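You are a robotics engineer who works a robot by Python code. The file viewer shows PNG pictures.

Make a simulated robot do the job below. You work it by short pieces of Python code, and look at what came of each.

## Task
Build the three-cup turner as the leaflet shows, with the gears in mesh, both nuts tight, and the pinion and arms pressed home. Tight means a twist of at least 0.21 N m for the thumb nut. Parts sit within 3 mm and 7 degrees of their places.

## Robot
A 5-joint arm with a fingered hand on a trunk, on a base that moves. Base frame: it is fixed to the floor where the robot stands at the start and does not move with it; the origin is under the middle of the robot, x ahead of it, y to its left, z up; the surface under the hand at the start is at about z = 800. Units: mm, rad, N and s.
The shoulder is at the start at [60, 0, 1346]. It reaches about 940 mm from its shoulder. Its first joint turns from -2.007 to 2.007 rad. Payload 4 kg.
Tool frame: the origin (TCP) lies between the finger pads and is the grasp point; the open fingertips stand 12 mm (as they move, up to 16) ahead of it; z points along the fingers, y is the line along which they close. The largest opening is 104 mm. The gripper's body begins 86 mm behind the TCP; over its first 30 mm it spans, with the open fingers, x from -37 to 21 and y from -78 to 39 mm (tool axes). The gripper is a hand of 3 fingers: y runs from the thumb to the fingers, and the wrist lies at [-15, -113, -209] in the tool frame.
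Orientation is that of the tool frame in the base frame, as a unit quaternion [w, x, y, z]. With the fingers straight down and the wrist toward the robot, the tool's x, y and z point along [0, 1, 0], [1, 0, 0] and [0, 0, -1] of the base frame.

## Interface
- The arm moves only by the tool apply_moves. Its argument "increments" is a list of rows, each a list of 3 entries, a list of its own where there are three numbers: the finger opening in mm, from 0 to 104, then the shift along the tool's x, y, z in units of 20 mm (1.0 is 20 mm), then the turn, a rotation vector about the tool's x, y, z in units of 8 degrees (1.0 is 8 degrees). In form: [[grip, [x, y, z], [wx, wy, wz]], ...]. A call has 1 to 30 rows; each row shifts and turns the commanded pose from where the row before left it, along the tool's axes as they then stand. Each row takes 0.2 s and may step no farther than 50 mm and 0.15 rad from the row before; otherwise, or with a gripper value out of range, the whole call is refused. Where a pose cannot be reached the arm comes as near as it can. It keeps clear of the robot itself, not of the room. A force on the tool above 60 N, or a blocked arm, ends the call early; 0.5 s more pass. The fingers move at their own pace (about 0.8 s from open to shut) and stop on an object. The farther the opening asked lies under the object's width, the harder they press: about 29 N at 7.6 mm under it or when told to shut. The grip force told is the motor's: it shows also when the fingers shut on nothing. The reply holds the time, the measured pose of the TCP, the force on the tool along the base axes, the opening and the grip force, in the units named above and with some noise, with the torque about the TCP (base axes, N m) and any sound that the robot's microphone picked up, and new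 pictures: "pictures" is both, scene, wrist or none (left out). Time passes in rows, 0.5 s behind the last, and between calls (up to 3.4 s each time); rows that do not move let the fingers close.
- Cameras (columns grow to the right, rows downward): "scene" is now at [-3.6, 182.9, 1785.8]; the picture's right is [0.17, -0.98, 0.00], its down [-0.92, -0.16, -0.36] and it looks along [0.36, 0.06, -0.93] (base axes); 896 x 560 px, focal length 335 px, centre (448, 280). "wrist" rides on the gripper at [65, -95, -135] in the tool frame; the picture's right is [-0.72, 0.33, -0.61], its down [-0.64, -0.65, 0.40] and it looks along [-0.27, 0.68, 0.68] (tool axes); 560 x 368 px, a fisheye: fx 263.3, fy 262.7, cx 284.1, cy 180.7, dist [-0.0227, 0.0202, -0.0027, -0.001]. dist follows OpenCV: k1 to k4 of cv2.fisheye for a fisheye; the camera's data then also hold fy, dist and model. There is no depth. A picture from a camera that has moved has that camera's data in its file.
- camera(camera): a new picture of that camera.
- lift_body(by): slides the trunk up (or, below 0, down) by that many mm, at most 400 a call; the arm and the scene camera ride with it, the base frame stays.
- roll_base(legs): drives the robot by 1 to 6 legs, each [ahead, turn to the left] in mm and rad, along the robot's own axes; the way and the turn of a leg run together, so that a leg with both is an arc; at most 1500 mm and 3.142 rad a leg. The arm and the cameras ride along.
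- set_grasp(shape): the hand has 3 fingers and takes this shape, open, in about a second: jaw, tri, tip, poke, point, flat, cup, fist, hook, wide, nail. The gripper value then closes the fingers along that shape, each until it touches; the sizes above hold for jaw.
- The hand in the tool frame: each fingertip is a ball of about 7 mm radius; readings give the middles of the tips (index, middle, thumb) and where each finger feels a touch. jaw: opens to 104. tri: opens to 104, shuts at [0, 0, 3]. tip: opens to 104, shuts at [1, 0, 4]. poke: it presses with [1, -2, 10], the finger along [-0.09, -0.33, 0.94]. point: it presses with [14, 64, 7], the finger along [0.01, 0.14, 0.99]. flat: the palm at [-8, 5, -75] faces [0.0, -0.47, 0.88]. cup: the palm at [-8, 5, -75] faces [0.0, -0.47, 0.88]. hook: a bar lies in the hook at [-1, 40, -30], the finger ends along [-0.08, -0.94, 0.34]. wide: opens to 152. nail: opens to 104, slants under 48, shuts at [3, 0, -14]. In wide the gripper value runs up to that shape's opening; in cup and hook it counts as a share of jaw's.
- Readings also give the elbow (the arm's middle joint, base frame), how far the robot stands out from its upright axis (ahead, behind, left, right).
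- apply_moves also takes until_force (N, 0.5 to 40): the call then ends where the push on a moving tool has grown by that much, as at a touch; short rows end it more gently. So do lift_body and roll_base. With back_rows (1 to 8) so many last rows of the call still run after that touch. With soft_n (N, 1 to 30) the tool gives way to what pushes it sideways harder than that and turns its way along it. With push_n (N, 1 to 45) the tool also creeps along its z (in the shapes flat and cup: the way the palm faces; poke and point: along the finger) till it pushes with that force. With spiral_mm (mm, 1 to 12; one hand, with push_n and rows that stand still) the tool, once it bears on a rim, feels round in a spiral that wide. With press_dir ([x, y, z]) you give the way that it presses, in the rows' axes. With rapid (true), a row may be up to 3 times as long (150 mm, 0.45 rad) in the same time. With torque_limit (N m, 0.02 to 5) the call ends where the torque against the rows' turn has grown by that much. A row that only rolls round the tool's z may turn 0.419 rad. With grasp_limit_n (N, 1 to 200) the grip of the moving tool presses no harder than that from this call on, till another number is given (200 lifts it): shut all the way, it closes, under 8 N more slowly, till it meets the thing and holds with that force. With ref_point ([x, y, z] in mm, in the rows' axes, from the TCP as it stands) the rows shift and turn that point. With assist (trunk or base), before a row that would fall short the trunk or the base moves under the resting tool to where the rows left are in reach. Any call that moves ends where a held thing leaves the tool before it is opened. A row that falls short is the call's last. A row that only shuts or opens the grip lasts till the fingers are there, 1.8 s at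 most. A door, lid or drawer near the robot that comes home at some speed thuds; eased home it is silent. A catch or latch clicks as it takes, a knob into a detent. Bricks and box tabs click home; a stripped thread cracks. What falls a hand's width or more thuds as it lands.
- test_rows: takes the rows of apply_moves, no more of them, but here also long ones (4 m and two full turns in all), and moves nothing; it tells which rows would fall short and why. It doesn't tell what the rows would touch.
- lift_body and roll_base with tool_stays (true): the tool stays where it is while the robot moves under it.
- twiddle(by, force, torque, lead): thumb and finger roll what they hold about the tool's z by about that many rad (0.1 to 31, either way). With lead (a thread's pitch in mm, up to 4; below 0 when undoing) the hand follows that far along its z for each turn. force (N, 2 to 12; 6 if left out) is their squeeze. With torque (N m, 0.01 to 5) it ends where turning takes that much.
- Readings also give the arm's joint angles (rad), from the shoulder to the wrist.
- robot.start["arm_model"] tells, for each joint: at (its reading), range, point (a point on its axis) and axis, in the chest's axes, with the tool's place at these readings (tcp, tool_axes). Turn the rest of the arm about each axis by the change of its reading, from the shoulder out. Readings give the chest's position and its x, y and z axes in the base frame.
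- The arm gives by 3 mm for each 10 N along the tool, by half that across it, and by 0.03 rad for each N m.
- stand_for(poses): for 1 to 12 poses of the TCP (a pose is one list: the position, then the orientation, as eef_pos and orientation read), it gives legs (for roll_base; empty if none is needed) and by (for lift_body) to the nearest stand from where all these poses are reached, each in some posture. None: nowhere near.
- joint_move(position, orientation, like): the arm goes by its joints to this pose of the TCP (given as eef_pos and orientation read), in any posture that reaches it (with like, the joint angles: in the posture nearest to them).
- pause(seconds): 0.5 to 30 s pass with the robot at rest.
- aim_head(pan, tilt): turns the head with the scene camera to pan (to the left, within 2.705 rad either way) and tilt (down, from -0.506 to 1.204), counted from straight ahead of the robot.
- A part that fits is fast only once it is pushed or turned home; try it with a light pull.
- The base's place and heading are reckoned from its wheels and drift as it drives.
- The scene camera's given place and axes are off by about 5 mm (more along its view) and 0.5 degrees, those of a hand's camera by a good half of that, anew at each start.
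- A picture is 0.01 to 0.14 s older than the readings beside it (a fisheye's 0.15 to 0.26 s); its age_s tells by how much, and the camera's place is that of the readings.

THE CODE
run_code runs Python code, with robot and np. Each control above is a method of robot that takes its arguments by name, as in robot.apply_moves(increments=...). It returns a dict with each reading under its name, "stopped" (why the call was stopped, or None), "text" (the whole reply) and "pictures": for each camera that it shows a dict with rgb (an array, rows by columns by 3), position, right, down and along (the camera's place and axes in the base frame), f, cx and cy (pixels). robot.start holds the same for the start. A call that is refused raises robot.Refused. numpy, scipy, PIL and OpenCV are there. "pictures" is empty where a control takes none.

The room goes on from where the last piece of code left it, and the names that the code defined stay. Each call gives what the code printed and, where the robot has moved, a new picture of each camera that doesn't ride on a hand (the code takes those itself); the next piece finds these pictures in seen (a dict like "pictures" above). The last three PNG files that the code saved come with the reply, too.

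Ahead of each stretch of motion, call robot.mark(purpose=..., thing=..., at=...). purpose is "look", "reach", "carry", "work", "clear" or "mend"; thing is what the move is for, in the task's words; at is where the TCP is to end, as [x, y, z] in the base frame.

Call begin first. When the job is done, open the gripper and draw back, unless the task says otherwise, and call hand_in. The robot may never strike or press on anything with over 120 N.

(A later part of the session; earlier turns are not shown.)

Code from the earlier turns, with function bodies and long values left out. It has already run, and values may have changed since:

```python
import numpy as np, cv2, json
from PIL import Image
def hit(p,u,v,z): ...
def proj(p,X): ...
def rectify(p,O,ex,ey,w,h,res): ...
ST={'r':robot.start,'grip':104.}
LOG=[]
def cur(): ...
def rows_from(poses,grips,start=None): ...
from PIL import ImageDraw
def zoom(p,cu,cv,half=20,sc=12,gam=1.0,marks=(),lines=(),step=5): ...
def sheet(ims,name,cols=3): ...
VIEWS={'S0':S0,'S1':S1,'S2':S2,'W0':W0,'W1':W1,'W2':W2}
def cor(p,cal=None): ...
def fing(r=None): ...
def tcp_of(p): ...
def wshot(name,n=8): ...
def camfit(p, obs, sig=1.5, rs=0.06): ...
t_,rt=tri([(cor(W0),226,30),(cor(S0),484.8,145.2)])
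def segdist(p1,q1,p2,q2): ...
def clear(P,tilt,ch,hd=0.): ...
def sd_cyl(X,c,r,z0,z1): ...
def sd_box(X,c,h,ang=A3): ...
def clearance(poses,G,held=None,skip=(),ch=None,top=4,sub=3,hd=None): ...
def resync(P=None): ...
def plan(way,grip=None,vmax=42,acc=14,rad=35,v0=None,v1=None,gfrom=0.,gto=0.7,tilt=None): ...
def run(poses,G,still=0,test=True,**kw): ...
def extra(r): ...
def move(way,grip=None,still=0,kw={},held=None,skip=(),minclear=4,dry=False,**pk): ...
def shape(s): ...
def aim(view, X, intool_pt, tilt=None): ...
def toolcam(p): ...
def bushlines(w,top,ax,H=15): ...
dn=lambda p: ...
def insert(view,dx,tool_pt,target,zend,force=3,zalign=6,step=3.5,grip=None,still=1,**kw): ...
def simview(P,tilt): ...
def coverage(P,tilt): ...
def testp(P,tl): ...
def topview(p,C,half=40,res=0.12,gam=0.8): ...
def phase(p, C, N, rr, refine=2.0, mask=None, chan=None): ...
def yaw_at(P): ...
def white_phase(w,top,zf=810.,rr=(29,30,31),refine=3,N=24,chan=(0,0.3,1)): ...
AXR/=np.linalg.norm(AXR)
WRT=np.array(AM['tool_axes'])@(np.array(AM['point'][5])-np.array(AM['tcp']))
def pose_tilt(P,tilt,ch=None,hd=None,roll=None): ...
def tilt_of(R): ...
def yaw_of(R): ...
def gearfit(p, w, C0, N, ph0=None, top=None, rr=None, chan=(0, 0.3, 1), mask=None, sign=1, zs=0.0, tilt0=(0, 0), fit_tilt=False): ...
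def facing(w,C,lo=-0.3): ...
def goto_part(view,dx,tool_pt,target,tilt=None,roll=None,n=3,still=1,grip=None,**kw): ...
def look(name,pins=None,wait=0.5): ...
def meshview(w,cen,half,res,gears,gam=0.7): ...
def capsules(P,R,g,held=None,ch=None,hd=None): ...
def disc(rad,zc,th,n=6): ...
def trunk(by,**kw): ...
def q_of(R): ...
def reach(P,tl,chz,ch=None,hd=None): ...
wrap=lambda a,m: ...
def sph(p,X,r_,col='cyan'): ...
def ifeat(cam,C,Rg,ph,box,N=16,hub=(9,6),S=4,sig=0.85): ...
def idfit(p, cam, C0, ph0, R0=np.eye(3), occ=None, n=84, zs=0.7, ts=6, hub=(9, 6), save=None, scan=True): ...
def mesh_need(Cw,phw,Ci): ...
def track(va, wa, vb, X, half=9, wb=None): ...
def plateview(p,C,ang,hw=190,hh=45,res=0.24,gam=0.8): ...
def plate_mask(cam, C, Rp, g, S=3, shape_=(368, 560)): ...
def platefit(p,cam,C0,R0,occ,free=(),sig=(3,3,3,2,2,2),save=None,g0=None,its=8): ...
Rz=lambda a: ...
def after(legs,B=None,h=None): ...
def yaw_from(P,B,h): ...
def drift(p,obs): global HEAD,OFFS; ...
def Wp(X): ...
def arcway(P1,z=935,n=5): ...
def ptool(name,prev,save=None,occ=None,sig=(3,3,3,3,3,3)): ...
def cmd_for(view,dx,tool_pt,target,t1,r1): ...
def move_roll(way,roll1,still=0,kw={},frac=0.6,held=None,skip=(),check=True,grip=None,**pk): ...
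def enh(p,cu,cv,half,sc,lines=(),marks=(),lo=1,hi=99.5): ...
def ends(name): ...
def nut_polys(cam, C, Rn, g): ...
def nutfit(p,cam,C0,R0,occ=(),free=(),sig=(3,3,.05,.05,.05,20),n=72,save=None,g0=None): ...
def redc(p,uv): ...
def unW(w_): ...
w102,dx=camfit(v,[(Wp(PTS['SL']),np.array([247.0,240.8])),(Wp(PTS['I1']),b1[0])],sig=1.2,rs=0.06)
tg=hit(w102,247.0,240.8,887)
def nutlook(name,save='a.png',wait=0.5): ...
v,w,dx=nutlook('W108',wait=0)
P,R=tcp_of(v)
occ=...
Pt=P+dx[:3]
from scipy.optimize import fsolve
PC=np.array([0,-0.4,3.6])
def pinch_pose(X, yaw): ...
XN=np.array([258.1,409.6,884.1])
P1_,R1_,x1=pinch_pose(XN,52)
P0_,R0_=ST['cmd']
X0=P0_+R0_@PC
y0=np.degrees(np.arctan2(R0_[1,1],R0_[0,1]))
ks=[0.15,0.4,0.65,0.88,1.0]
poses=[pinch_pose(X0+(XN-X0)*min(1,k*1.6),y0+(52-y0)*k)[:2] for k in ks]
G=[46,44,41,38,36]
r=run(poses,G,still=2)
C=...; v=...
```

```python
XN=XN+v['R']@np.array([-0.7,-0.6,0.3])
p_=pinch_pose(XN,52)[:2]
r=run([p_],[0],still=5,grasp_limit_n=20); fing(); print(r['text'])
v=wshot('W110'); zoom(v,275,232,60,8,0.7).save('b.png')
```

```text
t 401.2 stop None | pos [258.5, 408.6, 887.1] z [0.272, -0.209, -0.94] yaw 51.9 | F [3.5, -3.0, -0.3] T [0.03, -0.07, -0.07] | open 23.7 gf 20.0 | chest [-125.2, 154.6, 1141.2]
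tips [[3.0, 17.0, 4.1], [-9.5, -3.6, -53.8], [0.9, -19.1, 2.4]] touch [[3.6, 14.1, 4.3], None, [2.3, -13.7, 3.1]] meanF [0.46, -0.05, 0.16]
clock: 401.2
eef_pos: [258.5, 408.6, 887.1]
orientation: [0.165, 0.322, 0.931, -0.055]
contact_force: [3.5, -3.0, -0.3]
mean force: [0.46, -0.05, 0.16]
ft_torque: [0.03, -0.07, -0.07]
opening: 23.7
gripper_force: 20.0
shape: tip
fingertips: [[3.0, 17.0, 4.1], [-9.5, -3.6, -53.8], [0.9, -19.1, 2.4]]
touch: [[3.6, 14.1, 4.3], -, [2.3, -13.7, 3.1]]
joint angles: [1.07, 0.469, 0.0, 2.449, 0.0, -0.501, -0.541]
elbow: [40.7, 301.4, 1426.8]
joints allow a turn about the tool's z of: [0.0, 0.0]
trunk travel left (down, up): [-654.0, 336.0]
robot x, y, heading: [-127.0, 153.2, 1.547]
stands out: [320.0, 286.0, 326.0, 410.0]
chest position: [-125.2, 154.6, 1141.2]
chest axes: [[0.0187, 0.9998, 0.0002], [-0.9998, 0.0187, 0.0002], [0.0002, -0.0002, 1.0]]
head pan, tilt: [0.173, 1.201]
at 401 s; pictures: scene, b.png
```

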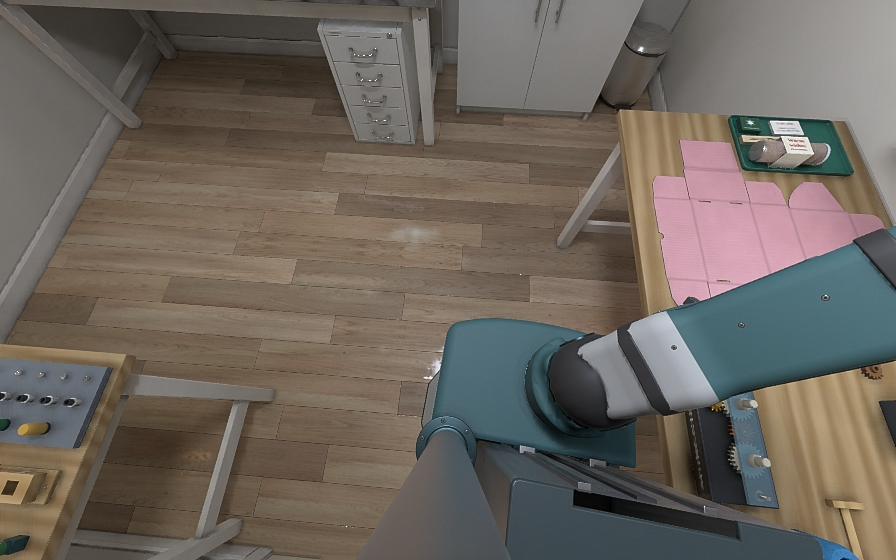

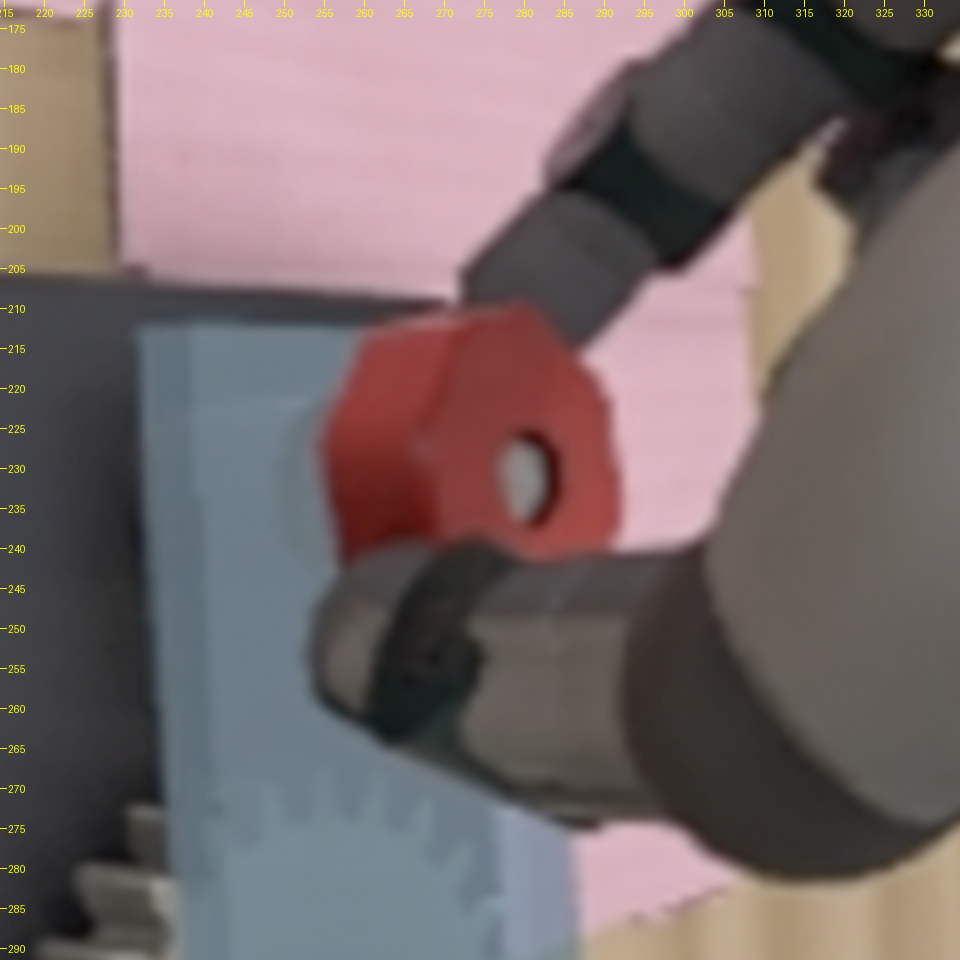

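```python
def turn(X,y0,y1,lim,step=1.5,still=0):
    n=int(np.ceil(abs(y1-y0)/step)); ys=np.linspace(y0,y1,n+1)[1:]; ps=[pinch_pose(X,y_) for y_ in ys]
    r=run([p[:2] for p in ps],[0]*n,still=still,torque_limit=lim); fing()
    P,R=cur(); yw=np.degrees(np.arctan2(R[1,1],R[0,1]))
    if r['stopped']: ST['cmd']=(P,R)
    ST['roll']=pinch_pose(X,yw)[2][1]; return r,yw
r,yw=turn(XN,52,10,0.25)
v=wshot('W111'); zoom(v,275,232,60,8,0.7).save('b.png')
```

```text
t 408.4 stop stopped in row 23: the torque grew by the amount asked; the commanded pose is now the measured one | pos [258.9, 415.7, 886.4] z [-0.016, 0.067, -0.998] yaw 20.0 | F [2.3, 12.0, -0.5] T [0.0, -0.06, 0.12] | open 19.5 gf 19.5 | chest [-125.5, 156.3, 1140.7]
   >> stopped in row 23: the torque grew by the amount asked; the commanded pose is now the measured one
tips [[1.9, 14.6, 2.8], [-9.9, -1.7, -58.9], [9.8, -7.8, -0.9]] touch [[0.3, 9.6, 4.0], None, [5.6, -5.2, 0.1]] meanF None
at 408 s; pictures: scene, b.png
```

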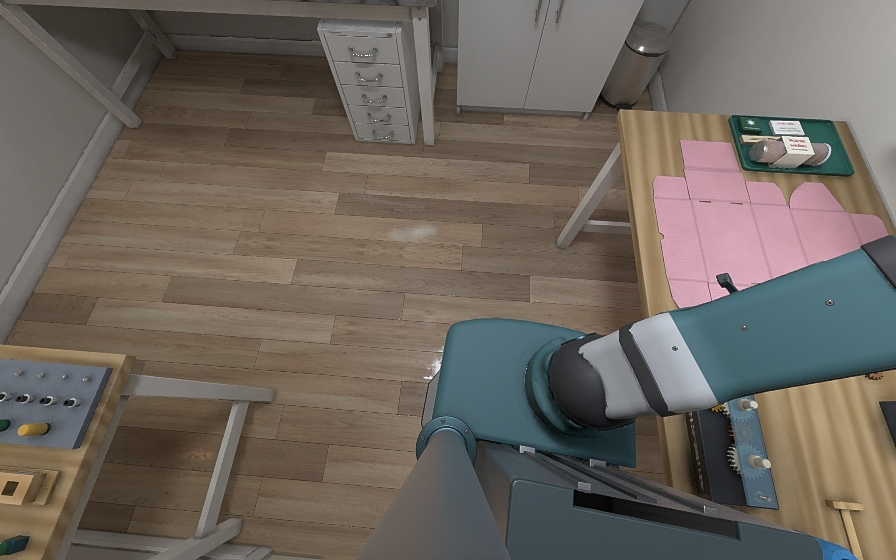

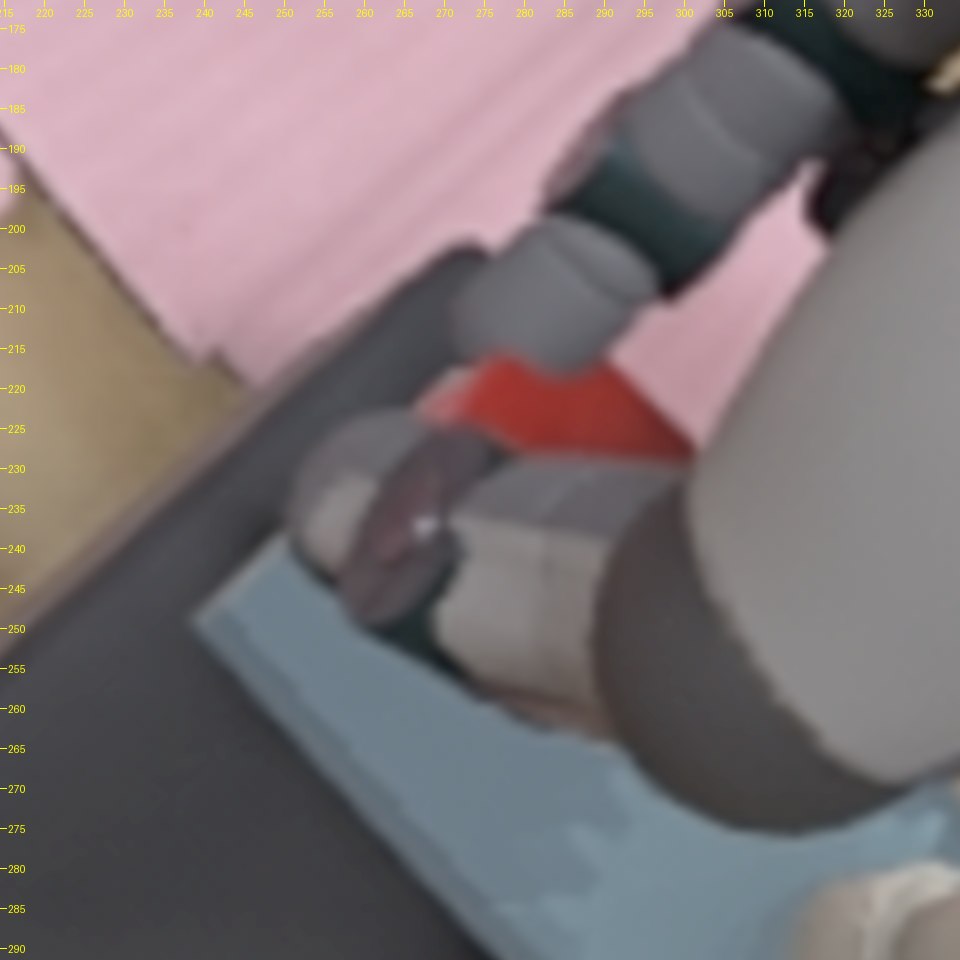

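```python
robot.mark(purpose='mend',thing='left thumb nut',at=[258.,409.,888.])
P0_,R0_=ST['cmd']
r=run([(P0_,R0_)]*2,[35,50],still=2); fing()
v=wshot('W112'); zoom(v,275,232,60,8,0.7).save('b.png'); Image.fromarray(v['rgb']).resize((1400,920),Image.LANCZOS).save('a.png')
```

```text
t 411.5 stop None | pos [259.9, 416.1, 888.1] z [-0.015, 0.069, -0.997] yaw 19.9 | F [0.3, -0.2, 0.4] T [0.02, 0.02, 0.02] | open 51.3 gf 0.0 | chest [-125.4, 154.5, 1141.6]
tips [[0.6, 32.1, 4.1], [-8.5, -4.3, -46.3], [0.0, -32.8, 2.9]] touch None meanF [2.33, 6.94, 2.5]
at 411 s; pictures: scene, b.png, a.png
```

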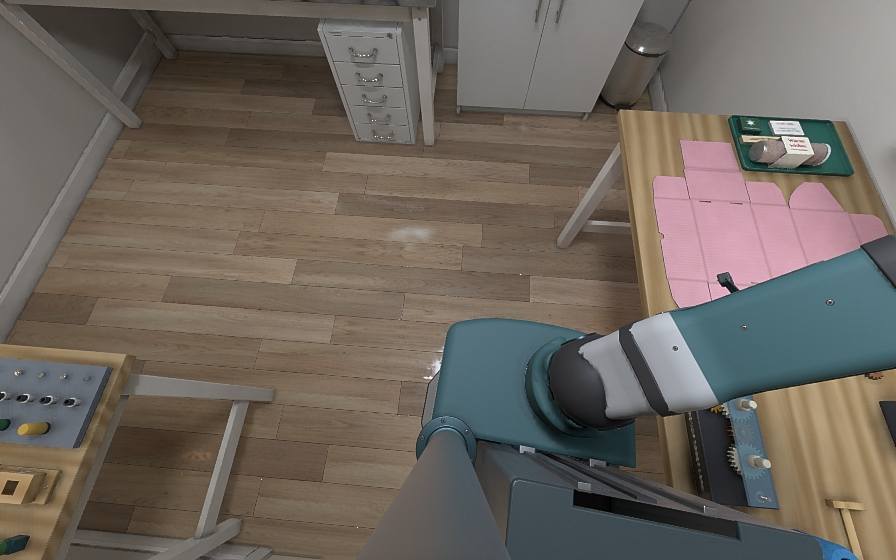

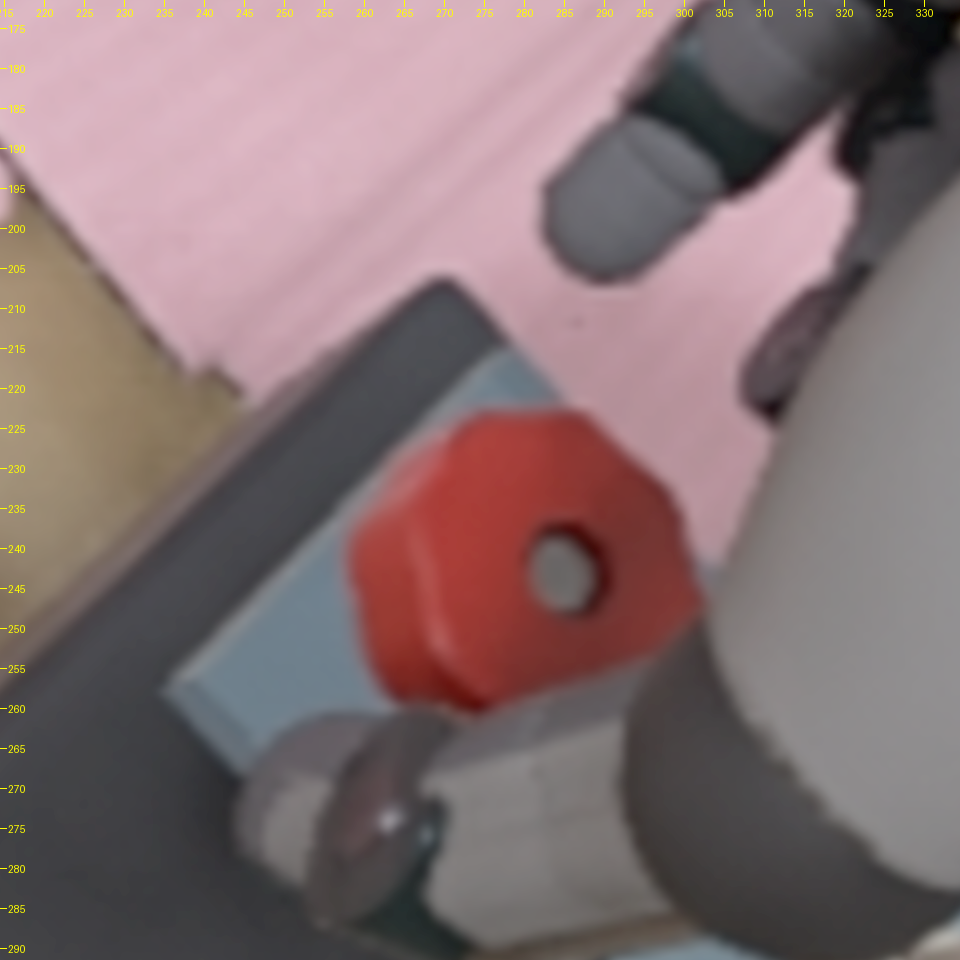

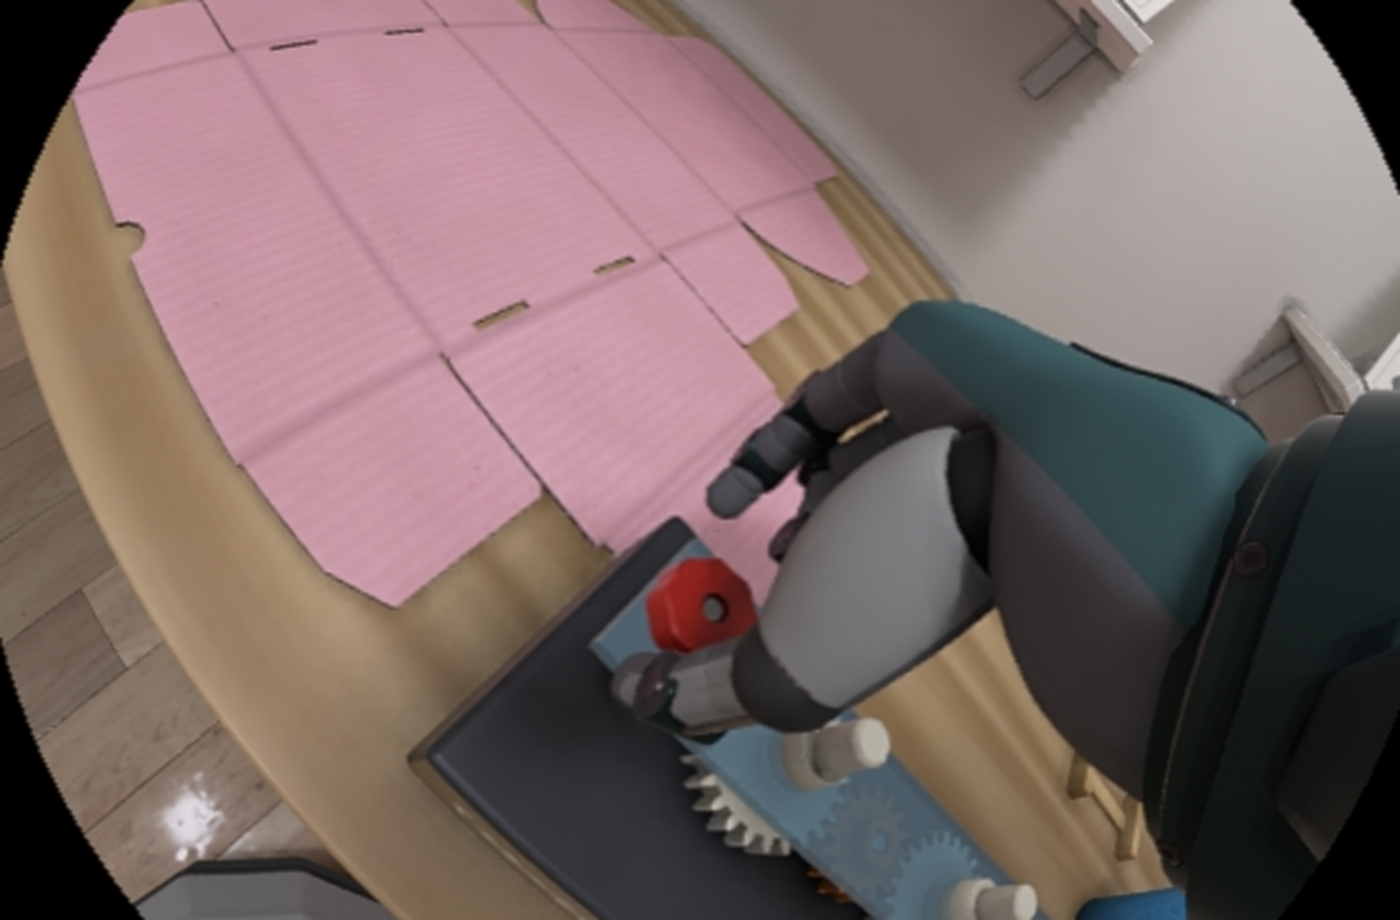

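```python
va=VIEWS['W108']; wa=w; v=VIEWS['W112']
ref_t=[hit(wa,526/2.5,292/2.5,802),hit(wa,641/2.5,262/2.5,802),hit(wa,178/2.5,165/2.5,802),hit(wa,547/2.5,466/2.5,802),hit(wa,812/2.5,326/2.5,802)]
ref_b=[hit(wa,412/2.5,684/2.5,846),hit(wa,684/2.5,500/2.5,846),hit(wa,590/2.5,596/2.5,874.5),hit(wa,847/2.5,731/2.5,899.3)]
obs=[track(va,wa,v,X,12) for X in ref_t]
w2,dx2=camfit(v,obs,sig=3,rs=0.2)
ob2=[track(va,wa,v,X,7,wb=w2) for X in ref_b]
w3,dx3=camfit(v,obs+ob2,sig=3,rs=0.2)
occ=[[(240,290),(244,270),(254,261),(275,261),(296,254),(302,246),(306,225),(330,190),(330,290)]]
C,Rn,g=nutfit(v,w3,[259.1,408.3,888.7],np.eye(3),occ=occ,sig=(0.7,0.7,1,.05,.05,20),save='a.png')
print(v['P']+dx3[:3])
```

```text
track [322. 550. 802.] [6.   1.05] 0.98
track [406. 558. 802.] [ 4.35 -0.9 ] 0.98
track [178. 648. 802.] [6. 6.] 0.85
track [289. 469. 802.] [3.   0.45] 0.99
track [534. 495. 802.] [ 5.85 -4.8 ] 1.0
cam shift [-2.01 -1.85 -2.77 -0.25 -0.23  1.07] res px [-0.3  0.3  0.8 -0.3 -0.2  0.3  0.2 -0.2 -0.6 -0.2]
track [185. 421. 846.] [-4.95 -1.35] 0.92
track [305. 430. 846.] [-5.4 -1.2] 0.99
track [231. 419. 874.] [-4.8  -1.95] 0.99
track [265. 350. 899.] [-5.25 -1.8 ] 0.95
cam shift [ 3.52  1.25 -1.43 -0.95  0.38  1.37] res px [-1.   0.8  1.2 -0.3 -1.9  0.2 -1.2  1.8  0.8  0.1  0.8 -1.2  1.6 -0.4
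  0.1 -0.7 -0.7  0.1]
nut [257.88 408.23 889.29] axis deg [-0. -0.] flat normal 16.1 {} rms 9.4
[263.35 417.44 886.55]
at 411 s; pictures: a.png
```

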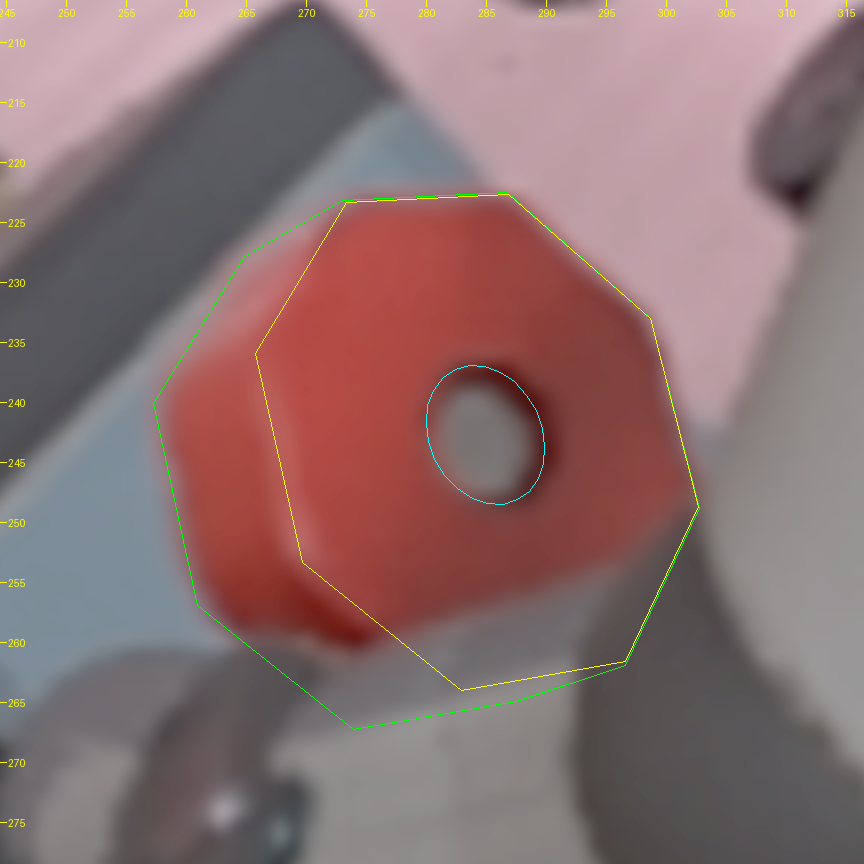

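```python
def track2(va,wa,vb,X,half=9,wb=None,S=15,pr=True):
    wb=cor(vb) if wb is None else wb; X=np.array(X,float); res=0.2
    g=lambda p,w_,h:rectify({**w_,'rgb':p['rgb']},(X[0]+h,X[1]+h,X[2]),(0,-1,0),(-1,0,0),2*h,2*h,res).astype(np.float32)
    A=g(va,wa,half); B=g(vb,wb,half+S); c=cv2.matchTemplate(B,A,cv2.TM_CCOEFF_NORMED); k=np.unravel_index(c.argmax(),c.shape)
    d=np.array([S-k[0]*res,S-k[1]*res,0]); 
    if pr: print('track',X.round(0),d[:2].round(2),round(float(c.max()),2))
    return (X,proj(wb,X+d))
for nm in ('W102','W107','W108','W109'):
    va=VIEWS[nm]; wa=cor(va); print(nm,va['P'])
    if nm=='W102':
        wa=w102; rt=[hit(wa,*proj(wa,X),802) for X in ref_t]; rb=list(ref_b); continue
    o1=[track2(VIEWS['W102'],w102,va,X,12) for X in rt]; w_,d_=camfit(va,o1,sig=3,rs=0.3); o2=[track2(VIEWS['W102'],w102,va,X,7,wb=w_) for X in rb]
va=VIEWS['W112']; print('W112')
o1=[track2(VIEWS['W102'],w102,va,X,12) for X in rt]; w_,d_=camfit(va,o1,sig=3,rs=0.3); o2=[track2(VIEWS['W102'],w102,va,X,7,wb=w_) for X in rb]
print([k for k in VIEWS if k[0]=='S'])
```

```text
W102 [260.36 406.99 926.81]
W107 [257.94 407.57 889.85]
track [322. 550. 802.] [ 0.2 -0.4] 0.99
track [406. 558. 802.] [-0.4 -0.6] 0.97
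track [178. 648. 802.] [ 0.2 -0.8] 0.99
track [289. 469. 802.] [ 0.  -0.2] 0.99
track [534. 495. 802.] [-0.2 -0.4] 1.0
cam shift [-0.2  -0.13  0.37  0.07  0.02  0.02] res px [-0.1  0.1  0.1 -0.1  0.  -0.   0.1  0.  -0.  -0. ]
track [185. 421. 846.] [-0.4 -0.2] 0.97
track [305. 430. 846.] [-1.4  0.4] 0.89
track [231. 419. 874.] [-1.2 -0.2] 0.99
track [265. 350. 899.] [-0.4 -1.8] 0.73
W108 [255.41 412.82 888.11]
track [322. 550. 802.] [0.8 2. ] 0.98
track [406. 558. 802.] [-1.6  3.8] 0.97
track [178. 648. 802.] [-7.  -4.8] 0.98
track [289. 469. 802.] [-2.8  1.4] 0.99
track [534. 495. 802.] [-3.6  7.4] 0.99
cam shift [ 1.6   3.22  1.85 -0.02  0.43 -1.48] res px [-2.6  0.9 -0.7  0.   1.  -0.9  1.4  0.2  1.1 -0.3]
track [185. 421. 846.] [-0.2  1.6] 0.96
track [305. 430. 846.] [-0.4  0.6] 0.99
track [231. 419. 874.] [-1.   1.6] 0.99
track [265. 350. 899.] [1.4 0.6] 0.88
W109 [257.09 410.38 887.82]
track [322. 550. 802.] [0.  1.4] 0.98
track [406. 558. 802.] [1.2 2.2] 0.96
track [178. 648. 802.] [-1.   2.6] 0.75
track [289. 469. 802.] [0.  0.8] 0.99
track [534. 495. 802.] [-15.   14.2] 0.36
cam shift [-11.34  11.62   4.39  -1.95  -0.82  -2.42] res px [-0.2 -0.6 -1.7 -2.6  0.1  0.6  0.9 -0.   1.1  3.1]
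track [185. 421. 846.] [15.  3.] 0.81
track [305. 430. 846.] [ -8.6 -15. ] 0.61
track [231. 419. 874.] [-7.4 -0.2] 0.9
track [265. 350. 899.] [ 3.6 -4.6] 0.85
W112
track [322. 550. 802.] [1.  0.4] 0.99
track [406. 558. 802.] [2.  0.6] 0.98
track [178. 648. 802.] [0.6 0.8] 0.99
track [289. 469. 802.] [1.  0.2] 1.0
track [534. 495. 802.] [2.8 0.4] 1.0
cam shift [ 0.    0.02 -0.57 -0.03  0.11  0.02] res px [ 0.1 -0.1 -0.1  0.  -0.   0.   0.   0.   0.   0. ]
track [185. 421. 846.] [-4. -1.] 0.9
track [305. 430. 846.] [-4.2 -1.6] 0.98
track [231. 419. 874.] [-4.4 -1.8] 0.99
track [265. 350. 899.] [-2.8 -2. ] 0.92
['S0', 'S1', 'S2', 'S3', 'S4', 'S5', 'S6', 'S7', 'S8', 'S10', 'S11']
at 411 s; pictures: none, as the robot has not moved
```

```python
last=None
for l in LOG:
    if l.get('gripper_force',0)>1.5:
        key=(l['shape'],round(l['opening']),round(l['gripper_force']))
        if key!=last: print(l['clock'],l['shape'],l['opening'],l['gripper_force'],l['fingertips'],l.get('touch'))
        last=key
print()
seen_=set()
for l in LOG:
    if l.get('gripper_force',0)<0.5 and l['shape'] in('tri','jaw'):
        key=(l['shape'],round(l['opening']/4))
        if key not in seen_: print(l['shape'],l['opening'],l['fingertips'])
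        seen_.add(key)
```

```text
0.4]] [[5.0, 10.2, 3.3], [-5.0, 7.1, 3.4], [0.8, -4.0, 2.6]]
18.7 nail 56.0 2.0 [[0.6, 32.5, -10.4], [-9.2, -3.8, -46.6], [0.9, -36.6, -7.0]] None
24.7 nail 29.9 3.4 [[1.4, 19.9, -14.0], [-9.0, -3.4, -47.2], [1.9, -24.8, -14.7]] [[1.7, 14.3, -8.5], None, [1.5, -19.1, -14.0]]
26.0 nail 28.7 3.9 [[1.1, 21.1, -13.4], [-9.9, -2.6, -53.0], [2.2, -22.3, -14.7]] [[-0.2, 16.8, -9.6], None, [1.7, -18.4, -13.4]]
29.3 nail 27.4 5.5 [[2.7, 21.3, -13.7], [-8.8, -3.2, -55.6], [2.2, -22.3, -14.7]] [[0.5, 15.9, -10.1], None, [2.8, -16.2, -11.3]]
31.4 nail 27.4 5.0 [[2.7, 21.3, -13.7], [-8.8, -3.2, -55.6], [2.2, -22.3, -14.7]] [[-0.1, 16.3, -10.4], None, [3.1, -17.4, -10.8]]
34.1 nail 27.6 5.1 [[2.7, 21.3, -13.7], [-8.8, -3.2, -55.6], [1.3, -22.8, -14.9]] [[-0.3, 16.7, -9.5], None, [2.5, -18.5, -11.2]]
36.7 nail 26.7 4.5 [[2.9, 20.2, -13.0], [-8.8, -3.2, -55.6], [2.6, -23.3, -14.5]] [[-1.2, 16.6, -9.0], None, [2.5, -18.1, -11.7]]
37.7 nail 26.8 8.5 [[1.8, 20.4, -14.3], [-8.6, -2.2, -57.8], [1.2, -22.7, -14.3]] [[2.5, 15.7, -11.0], None, [1.7, -17.4, -10.7]]
39.0 nail 25.9 8.0 [[2.0, 20.5, -12.1], [-8.6, -2.2, -57.8], [1.0, -23.3, -14.2]] [[3.5, 16.3, -11.2], None, [1.4, -17.1, -11.9]]
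49.5 tri 6.0 5.3 [[9.1, 8.6, 5.4], [-8.1, 11.2, 4.2], [0.2, -11.3, 2.8]] [[4.2, 6.1, 5.0], [-4.0, 7.8, 12.2], [0.3, -7.5, 3.1]]
50.5 tri 5.2 5.0 [[9.1, 8.6, 5.4], [-7.4, 9.1, 3.8], [0.2, -11.3, 2.8]] [[5.0, 6.3, 4.1], [-3.8, 6.0, 4.4], [0.8, -6.3, 2.9]]
54.8 tri 6.6 4.8 [[8.5, 8.9, 4.3], [-7.4, 9.1, 3.8], [-0.2, -10.8, 2.8]] [[6.3, 5.6, 3.7], [-4.1, 5.9, 3.8], [0.5, -6.1, 2.4]]
58.1 tri 5.1 5.3 [[8.5, 8.9, 4.3], [-7.4, 9.9, 3.3], [1.5, -11.5, 3.1]] [[6.4, 5.8, 4.8], [-5.2, 6.1, 5.6], [1.9, -6.1, 3.1]]
66.6 tri 7.0 5.2 [[8.8, 9.5, 4.4], [-9.3, 10.4, 3.8], [0.6, -11.6, 3.2]] [[5.0, 6.4, 4.8], [-5.4, 6.7, 3.1], [-0.5, -5.3, 2.8]]
72.5 tri 8.0 5.0 [[8.6, 8.0, 4.4], [-9.1, 10.1, 3.0], [-0.7, -10.8, 2.4]] [[3.8, 6.2, 2.9], [-6.1, 5.9, 3.4], [-1.3, -4.6, 2.7]]
75.0 tri 7.3 4.9 [[8.6, 8.0, 4.4], [-9.1, 10.1, 3.0], [0.0, -10.9, 3.0]] [[3.4, 6.3, 3.0], [-5.6, 6.8, 3.4], [-0.5, -6.5, 3.9]]
85.7 tri 9.1 3.3 [[9.2, 10.1, 3.6], [-8.9, 12.3, 4.4], [-0.5, -12.4, 2.5]] [[2.9, 7.1, 3.9], [-4.2, 9.6, 11.0], [-0.9, -5.9, 4.3]]
89.4 tri 6.3 3.4 [[9.5, 9.1, 4.0], [-8.9, 11.1, 3.4], [-0.1, -10.7, 2.3]] [[3.4, 6.7, 3.6], [-5.2, 7.8, 3.7], [-1.0, -4.3, 2.8]]
92.0 tri 7.7 4.7 [[9.5, 9.1, 4.0], [-8.5, 11.3, 2.8], [-0.1, -10.7, 2.3]] [[4.1, 6.7, 6.2], [-6.0, 8.1, 5.5], [-2.0, -5.2, 3.3]]
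98.8 tri 4.4 5.5 [[9.1, 10.7, 4.3], [-9.1, 8.0, 3.7], [-0.4, -12.7, 3.1]] [[5.4, 5.8, 4.7], [-4.4, 4.0, 4.1], [0.9, -7.4, 3.5]]
99.8 tri 2.8 7.4 [[9.8, 10.3, 5.1], [-9.0, 6.3, 4.2], [-0.4, -12.7, 3.1]] [[6.3, 6.3, 5.1], [-4.6, 4.4, 3.6], [0.7, -6.7, 3.0]]
102.4 tri 4.2 8.0 [[9.8, 10.3, 5.1], [-10.0, 7.1, 2.5], [0.0, -10.4, 2.4]] [[6.7, 7.0, 3.5], [-4.6, 3.4, 2.6], [1.6, -6.2, 2.9]]
105.3 tri 2.6 7.6 [[9.8, 10.3, 5.1], [-9.3, 6.5, 4.2], [0.3, -11.7, 3.0]] [[8.0, 6.7, 3.9], [-5.6, 4.2, 4.1], [0.8, -5.9, 3.6]]
106.6 tri 1.5 7.8 [[9.8, 10.3, 5.1], [-9.3, 6.5, 4.2], [0.1, -12.0, 3.6]] [[7.5, 7.0, 5.3], [-5.6, 3.1, 4.0], [1.6, -6.0, 4.1]]
109.0 tri 3.8 3.9 [[10.4, 10.1, 4.9], [-9.3, 6.5, 4.2], [0.8, -12.1, 3.1]] [[7.0, 5.7, 4.1], [-5.8, 4.0, 3.6], [1.1, -5.3, 2.2]]
111.7 tri 3.4 3.8 [[10.4, 10.1, 4.9], [-9.3, 6.5, 4.2], [0.5, -12.4, 2.8]] [[6.8, 6.4, 4.2], [-5.6, 3.6, 3.6], [0.7, -6.6, 4.0]]
112.2 tri 4.6 3.6 [[9.7, 9.9, 4.3], [-9.3, 6.5, 4.2], [0.5, -12.5, 3.0]] [[6.5, 5.6, 4.4], [-4.9, 4.0, 2.9], [0.9, -7.1, 2.6]]
120.3 tri 6.9 3.5 [[9.3, 10.3, 4.3], [-9.5, 10.1, 4.2], [0.0, -12.8, 2.8]] [[5.9, 5.1, 3.3], [-4.0, 5.5, 4.3], [1.0, -7.2, 3.1]]
124.8 tri 7.6 4.8 [[9.3, 10.3, 4.3], [-8.8, 9.5, 4.7], [0.0, -12.8, 2.8]] [[6.0, 5.8, 4.4], [-3.5, 5.4, 2.6], [0.7, -7.5, 3.4]]
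125.8 tri 6.7 4.0 [[9.3, 8.7, 3.1], [-8.8, 9.5, 4.7], [1.2, -13.1, 3.1]] [[5.9, 5.6, 4.2], [-3.6, 4.6, 3.8], [1.5, -6.7, 3.1]]
128.3 tri 6.1 4.2 [[9.3, 8.7, 3.1], [-8.8, 9.5, 4.7], [-0.5, -13.5, 2.7]] [[6.7, 4.5, 4.6], [-4.1, 5.4, 3.6], [0.7, -7.3, 2.9]]
141.0 tri 6.1 3.2 [[8.8, 9.4, 4.0], [-7.9, 10.4, 3.7], [0.5, -13.6, 3.3]] [[5.6, 5.3, 2.4], [-4.7, 5.2, 3.6], [-0.9, -6.9, 5.6]]
142.3 tri 5.9 4.7 [[9.1, 9.1, 3.7], [-8.7, 10.5, 4.5], [0.5, -13.6, 3.3]] [[5.3, 6.3, 3.0], [-4.9, 6.0, 3.9], [0.0, -6.8, 4.2]]
145.9 tri 5.1 5.1 [[9.1, 9.1, 3.7], [-8.7, 10.5, 4.5], [-1.5, -12.0, 3.6]] [[5.6, 6.3, 3.2], [-5.3, 7.4, 3.6], [-0.4, -6.1, 3.2]]
147.8 tri 5.7 4.9 [[9.1, 9.1, 3.7], [-8.8, 9.1, 4.0], [0.4, -12.2, 2.8]] [[6.1, 5.7, 3.9], [-5.3, 5.8, 3.4], [0.2, -7.0, 3.2]]
151.3 tri 7.3 5.2 [[9.1, 9.1, 3.7], [-8.5, 10.1, 4.6], [0.4, -12.2, 2.8]] [[6.3, 6.1, 2.9], [-4.9, 7.2, 2.9], [-0.9, -6.6, 4.1]]
162.9 tri 13.4 2.6 [[9.0, 14.3, 4.2], [-9.0, 9.4, 4.6], [-0.7, -16.5, 2.9]] None
167.2 tri 9.2 4.7 [[9.0, 14.3, 4.2], [-8.9, 6.2, 2.7], [-0.3, -13.0, 3.4]] [[7.6, 9.0, 3.9], [-4.5, 2.8, 2.8], [2.0, -6.9, 3.8]]
170.0 tri 10.2 4.3 [[9.3, 12.3, 4.3], [-8.9, 6.9, 2.6], [-0.3, -13.1, 1.6]] [[7.1, 9.5, 3.6], [-4.0, 4.3, 3.5], [1.3, -7.3, 2.9]]
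184.3 tri 8.8 5.1 [[8.5, 10.9, 3.6], [-9.1, 12.3, 5.0], [-0.2, -14.3, 3.0]] [[5.2, 6.8, 3.7], [-5.8, 7.5, 3.3], [0.0, -8.3, 3.1]]
187.8 tri 8.8 4.2 [[8.5, 10.9, 3.6], [-9.1, 12.3, 5.0], [-0.2, -14.3, 3.0]] [[5.7, 6.9, 3.7], [-6.1, 6.8, 4.3], [-0.4, -7.8, 3.1]]
203.6 nail 13.2 5.5 [[3.3, 13.3, -13.6], [-8.6, -4.4, -53.2], [1.4, -14.9, -15.2]] [[2.5, 9.5, -10.9], None, [1.0, -9.6, -10.8]]
208.3 nail 12.6 5.1 [[3.3, 13.3, -13.6], [-8.7, -3.0, -56.9], [3.1, -15.2, -14.9]] [[0.3, 8.1, -9.8], None, [1.0, -9.4, -9.8]]
223.5 nail 13.7 5.1 [[3.2, 12.3, -14.7], [-8.8, -3.7, -55.4], [2.3, -14.0, -14.9]] [[2.1, 8.4, -10.8], None, [2.0, -9.7, -12.2]]
224.8 nail 13.3 4.9 [[3.2, 12.3, -14.7], [-9.8, -4.0, -56.3], [2.3, -14.0, -14.9]] [[1.8, 7.0, -11.4], None, [2.5, -8.9, -10.8]]
232.0 nail 13.1 5.6 [[3.2, 12.3, -14.7], [-9.0, -2.7, -56.7], [1.8, -14.7, -14.4]] [[0.8, 8.0, -9.2], None, [1.4, -10.1, -9.5]]
232.5 nail 13.1 5.3 [[3.2, 12.3, -14.7], [-9.0, -2.7, -56.7], [1.8, -14.7, -14.4]] [[1.6, 8.2, -9.6], None, [0.8, -10.5, -9.2]]
245.3 tri 44.0 10.2 [[7.6, 27.7, 3.7], [-9.3, 28.8, 3.7], [0.3, -32.6, 3.0]] [[8.3, 23.3, 4.3], [-8.7, 24.1, 4.5], [0.3, -27.2, 3.1]]
250.3 tri 0.0 10.2 [[9.3, 3.4, 3.8], [-9.2, 1.5, 3.0], [-0.6, -3.4, 2.0]] None
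263.9 tri 46.4 5.9 [[8.8, 29.8, 4.0], [-9.3, 29.8, 3.7], [-1.1, -30.7, 3.2]] [[8.7, 25.1, 3.5], [-9.3, 25.7, 4.6], [0.5, -25.1, 3.0]]
286.3 tip 0.0 6.1 [[1.8, 3.4, 4.3], [-9.6, -2.7, -57.8], [-0.3, -7.4, 3.1]] None
292.1 tip 23.8 5.3 [[-0.3, 18.8, 4.9], [-9.5, -3.4, -46.2], [0.1, -21.4, 3.1]] [[2.0, 19.2, 10.4], None, [1.2, -15.1, 2.4]]
293.3 tip 24.3 3.1 [[-0.1, 19.4, 4.3], [-7.7, -2.9, -54.4], [-0.1, -20.9, 3.2]] [[-0.4, 14.1, 3.9], None, [1.1, -14.6, 3.2]]
296.4 tip 25.0 3.1 [[-0.1, 19.4, 4.3], [-8.7, -4.1, -54.5], [-0.1, -20.9, 3.2]] [[-0.2, 14.3, 4.0], None, [0.8, -15.0, 3.0]]
401.2 tip 23.7 20.0 [[3.0, 17.0, 4.1], [-9.5, -3.6, -53.8], [0.9, -19.1, 2.4]] [[3.6, 14.1, 4.3], None, [2.3, -13.7, 3.1]]
408.4 tip 19.5 19.5 [[1.9, 14.6, 2.8], [-9.9, -1.7, -58.9], [9.8, -7.8, -0.9]] [[0.3, 9.6, 4.0], None, [5.6, -5.2, 0.1]]

jaw 103.7 [[5.8, 57.7, 3.1], [-10.2, 58.7, 3.4], [0.0, -59.0, 2.0]]
tri 102.0 [[9.0, 57.3, 2.7], [-9.4, 57.7, 3.8], [0.0, -59.0, 2.0]]
tri 47.9 [[7.6, 32.0, 4.4], [-8.9, 32.3, 3.6], [-0.5, -32.4, 3.0]]
tri 28.2 [[7.9, 19.1, 3.2], [-8.3, 21.2, 2.5], [-0.3, -19.9, 2.6]]
tri 23.8 [[7.9, 19.1, 4.7], [-9.9, 19.6, 3.7], [-0.5, -19.0, 3.1]]
tri 15.9 [[8.4, 14.3, 3.5], [-8.7, 12.8, 3.5], [-0.3, -11.4, 2.5]]
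tri 0.0 [[9.1, 9.2, 4.0], [-9.6, 5.7, 3.5], [-0.2, -5.7, 3.0]]
tri 95.9 [[7.9, 57.8, 2.6], [-8.7, 54.4, 3.7], [1.2, -57.8, 1.5]]
tri 32.1 [[8.1, 23.1, 3.7], [-9.1, 24.0, 4.3], [-0.4, -23.6, 3.2]]
tri 21.6 [[9.6, 19.5, 4.3], [-8.9, 17.3, 3.6], [0.2, -17.8, 2.4]]
tri 69.0 [[8.5, 40.3, 2.9], [-8.6, 40.9, 3.7], [-0.8, -41.6, 2.6]]
tri 62.4 [[8.7, 37.4, 3.1], [-8.6, 37.6, 3.8], [-0.1, -39.0, 3.0]]
tri 57.0 [[9.4, 37.6, 4.3], [-8.6, 39.1, 3.2], [0.4, -38.4, 2.5]]
tri 60.0 [[8.2, 37.8, 3.5], [-8.5, 36.8, 3.7], [-0.3, -37.8, 3.0]]
at 411 s; pictures: none, as the robot has not moved
```

```python
def basefit(v,S=8,refs=None,w0=None):
    refs=refs or rb
    w_=cor(v) if w0 is None else w0
    for it in range(2):
        o=[track2(VIEWS['W102'],w102,v,X,7,wb=w_,S=S,pr=it==1) for X in refs]
        w_,d_=camfit(v,o,sig=3,rs=0.6); S=3
    return w_,d_
ims=[]
for nm,zt in (('W108',888.7),('W112',888.7),('W109',888.7),('W110',888.7)):
    v_=VIEWS[nm]; print(nm); w_,d_=basefit(v_)
    X0=np.array([259.2,408.3,zt]); I=rectify({**w_,'rgb':v_['rgb']},(X0[0]+35,X0[1]+35,zt),(0,-1,0),(-1,0,0),70,70,0.1)
    im=Image.fromarray((255*(I/255.)**0.7).astype(np.uint8)); d=ImageDraw.Draw(im)
    a=np.radians(13.5+22.5+45*np.arange(9)); d.line([(350-152*np.sin(q),350-152*np.cos(q)) for q in a],fill='yellow'); d.text((5,5),nm,fill='yellow')
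    ims.append(im)
sheet(ims,'a.png',2)
```

```text
W108
cam shift [ 2.28 -2.86  2.2   1.42  0.59 -1.12] res px [-0.3  0.4  0.1  0.   0.6 -0.4 -0.4  0.1]
track [185. 421. 846.] [0.2 0.2] 0.96
track [305. 430. 846.] [-0.2  0. ] 0.99
track [231. 419. 874.] [-0.6 -0.2] 0.99
track [265. 350. 899.] [ 0.2 -0.2] 0.86
cam shift [ 2.24 -2.63  2.11  1.33  0.55 -1.09] res px [-0.2  0.4  0.1  0.   0.5 -0.6 -0.4  0.2]
W112
cam shift [ 4.1  -0.4  -1.04  0.54  0.07  0.13] res px [ 0.1  0.8  0.2 -0.   0.1 -1.  -0.4  0.3]
track [185. 421. 846.] [0.2 0.4] 0.91
track [305. 430. 846.] [-0.4  0.2] 0.98
track [231. 419. 874.] [-0.4 -0.6] 0.99
track [265. 350. 899.] [0.4 0. ] 0.9
cam shift [ 3.58  0.37 -1.39  0.32 -0.12  0.05] res px [ 0.2  0.7  0.2 -0.  -0.  -1.  -0.4  0.4]
W109
cam shift [-5.41  0.77  6.66  0.33  0.46 -0.14] res px [-3.8  1.9  1.1  2.1  4.9 -1.8 -2.4 -2. ]
track [185. 421. 846.] [2.4 1.6] 0.77
track [305. 430. 846.] [-1.8  2. ] 0.55
track [231. 419. 874.] [-3. -1.] 0.82
track [265. 350. 899.] [ 3.  -2.6] 0.8
cam shift [-6.25  1.77  3.81 -0.08 -0.25 -0.16] res px [-3.2  1.4  1.   1.9  4.  -1.3 -1.9 -1.9]
W110
cam shift [-9.21 17.99 -2.77 -3.63 -2.43 -3.94] res px [-5.7  2.4  2.4  4.8  6.3 -2.8 -3.1 -4.1]
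track [185. 421. 846.] [-2.4  1.2] 0.75
track [305. 430. 846.] [-3. -3.] 0.51
track [231. 419. 874.] [-3.  -1.8] 0.72
track [265. 350. 899.] [ 3. -3.] 0.43
cam shift [-5.91  8.64 -3.47 -0.98 -2.32 -2.03] res px [-0.3  1.6  0.5  1.   0.7 -2.8 -0.9  0.4]
at 411 s; pictures: a.png
```

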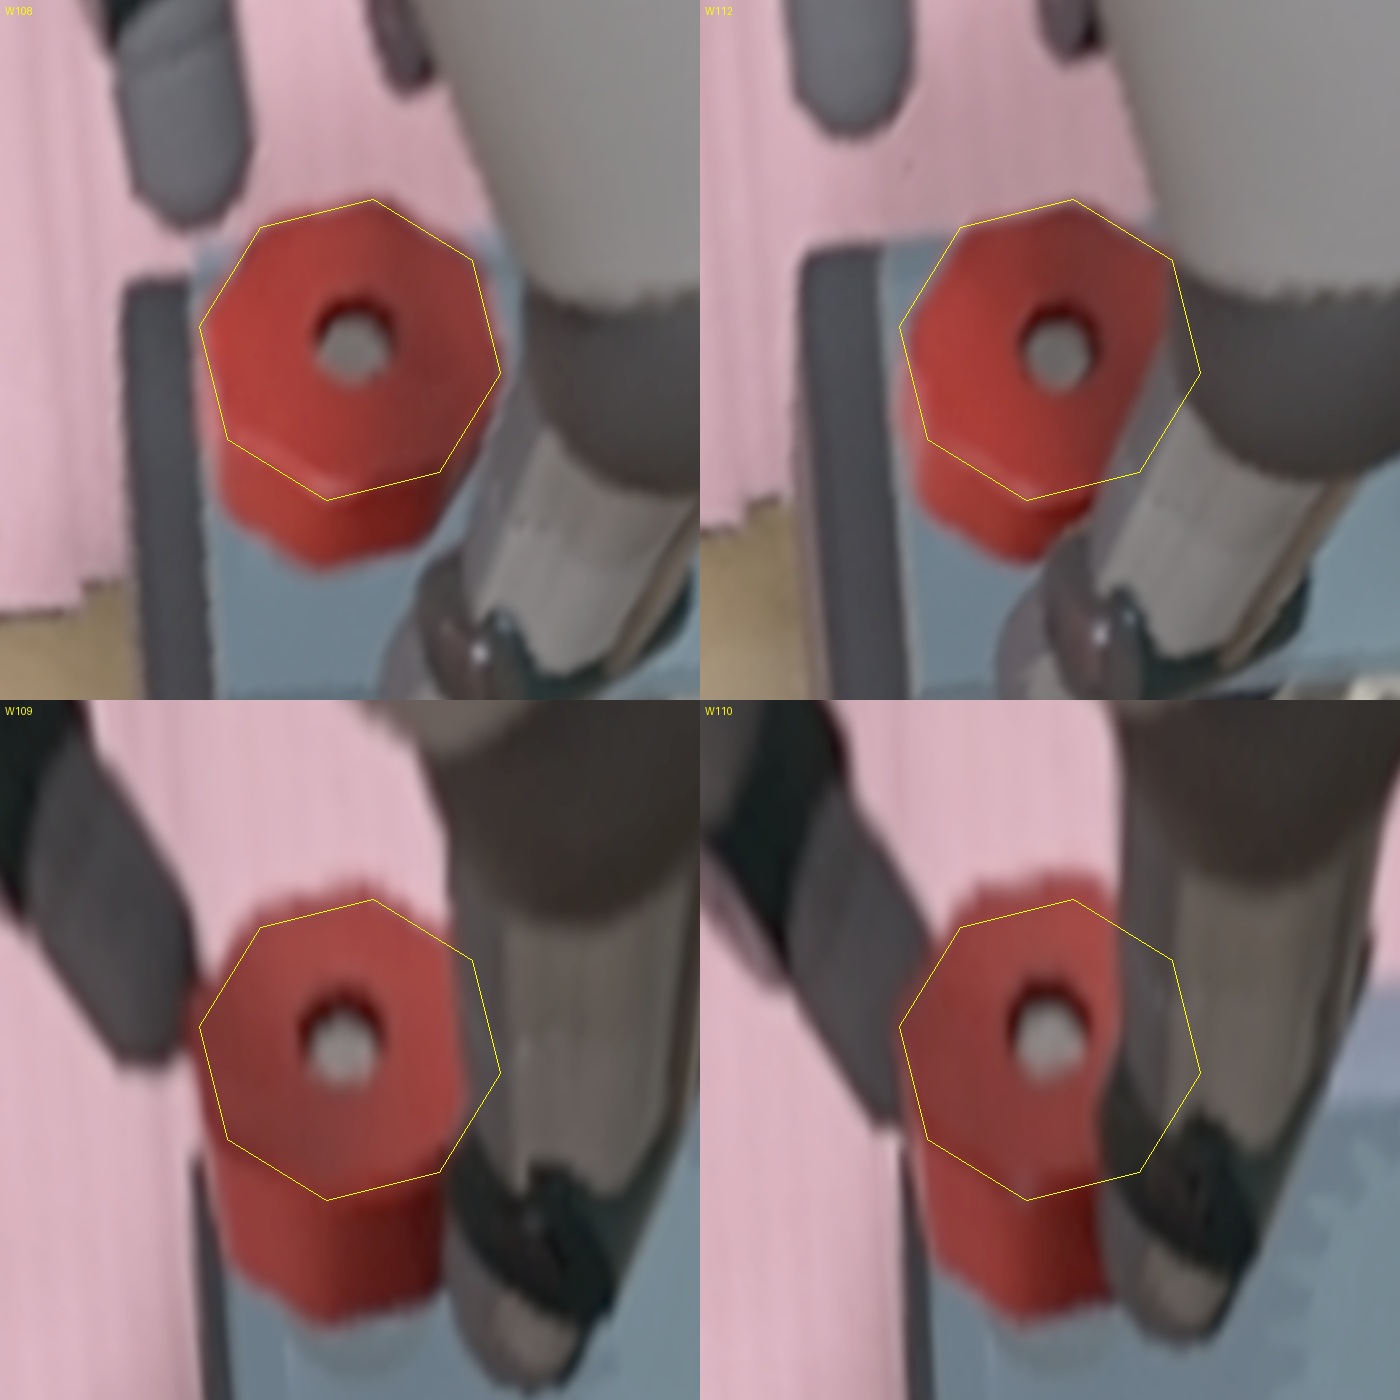

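```python
v=VIEWS['W112']; o1=[track2(VIEWS['W102'],w102,v,X,12,pr=False) for X in rt]; wt,dxt=camfit(v,o1,sig=1.5,rs=0.15)
occ=[[(240,290),(244,270),(254,261),(275,261),(296,254),(302,246),(306,225),(330,190),(330,290)]]
C,Rn,g=nutfit(v,wt,[255.5,406.5,888.7],np.eye(3),occ=occ,sig=(3,3,0.3,.05,.05,20),save='a.png')
print('TCP true',v['P']+dxt[:3],'cmd',ST['cmd'][0],'nut in tool',v['R'].T@(C-v['P']-dxt[:3]))
NUT=C-(v['P']+dxt[:3])+ST['cmd'][0]; print('nut top in cmd frame',NUT)
ST['roll']=0.; R_=pose_tilt(NUT,0); print(np.degrees(np.arctan2(R_[1,1],R_[0,1])))
Pj=NUT-[0,0,5.3]-R_@np.array([-5.5,-0.3,3.3]); print(Pj)
```

```text
cam shift [-0.1  -0.01 -0.67 -0.01  0.09  0.01] res px [ 0.1 -0.1 -0.1  0.  -0.   0.   0.   0.  -0.   0.1]
nut [255.49 406.46 888.77] axis deg [-0. -0.] flat normal 14.5 {} rms 9.4
TCP true [259.73 416.19 887.32] cmd [258.9 415.7 886.4] nut in tool [-7.58 -7.29 -2.05]
nut top in cmd frame [254.66 405.97 887.85]
24.781724105118684
[252.63 411.09 885.85]
at 411 s; pictures: a.png
```

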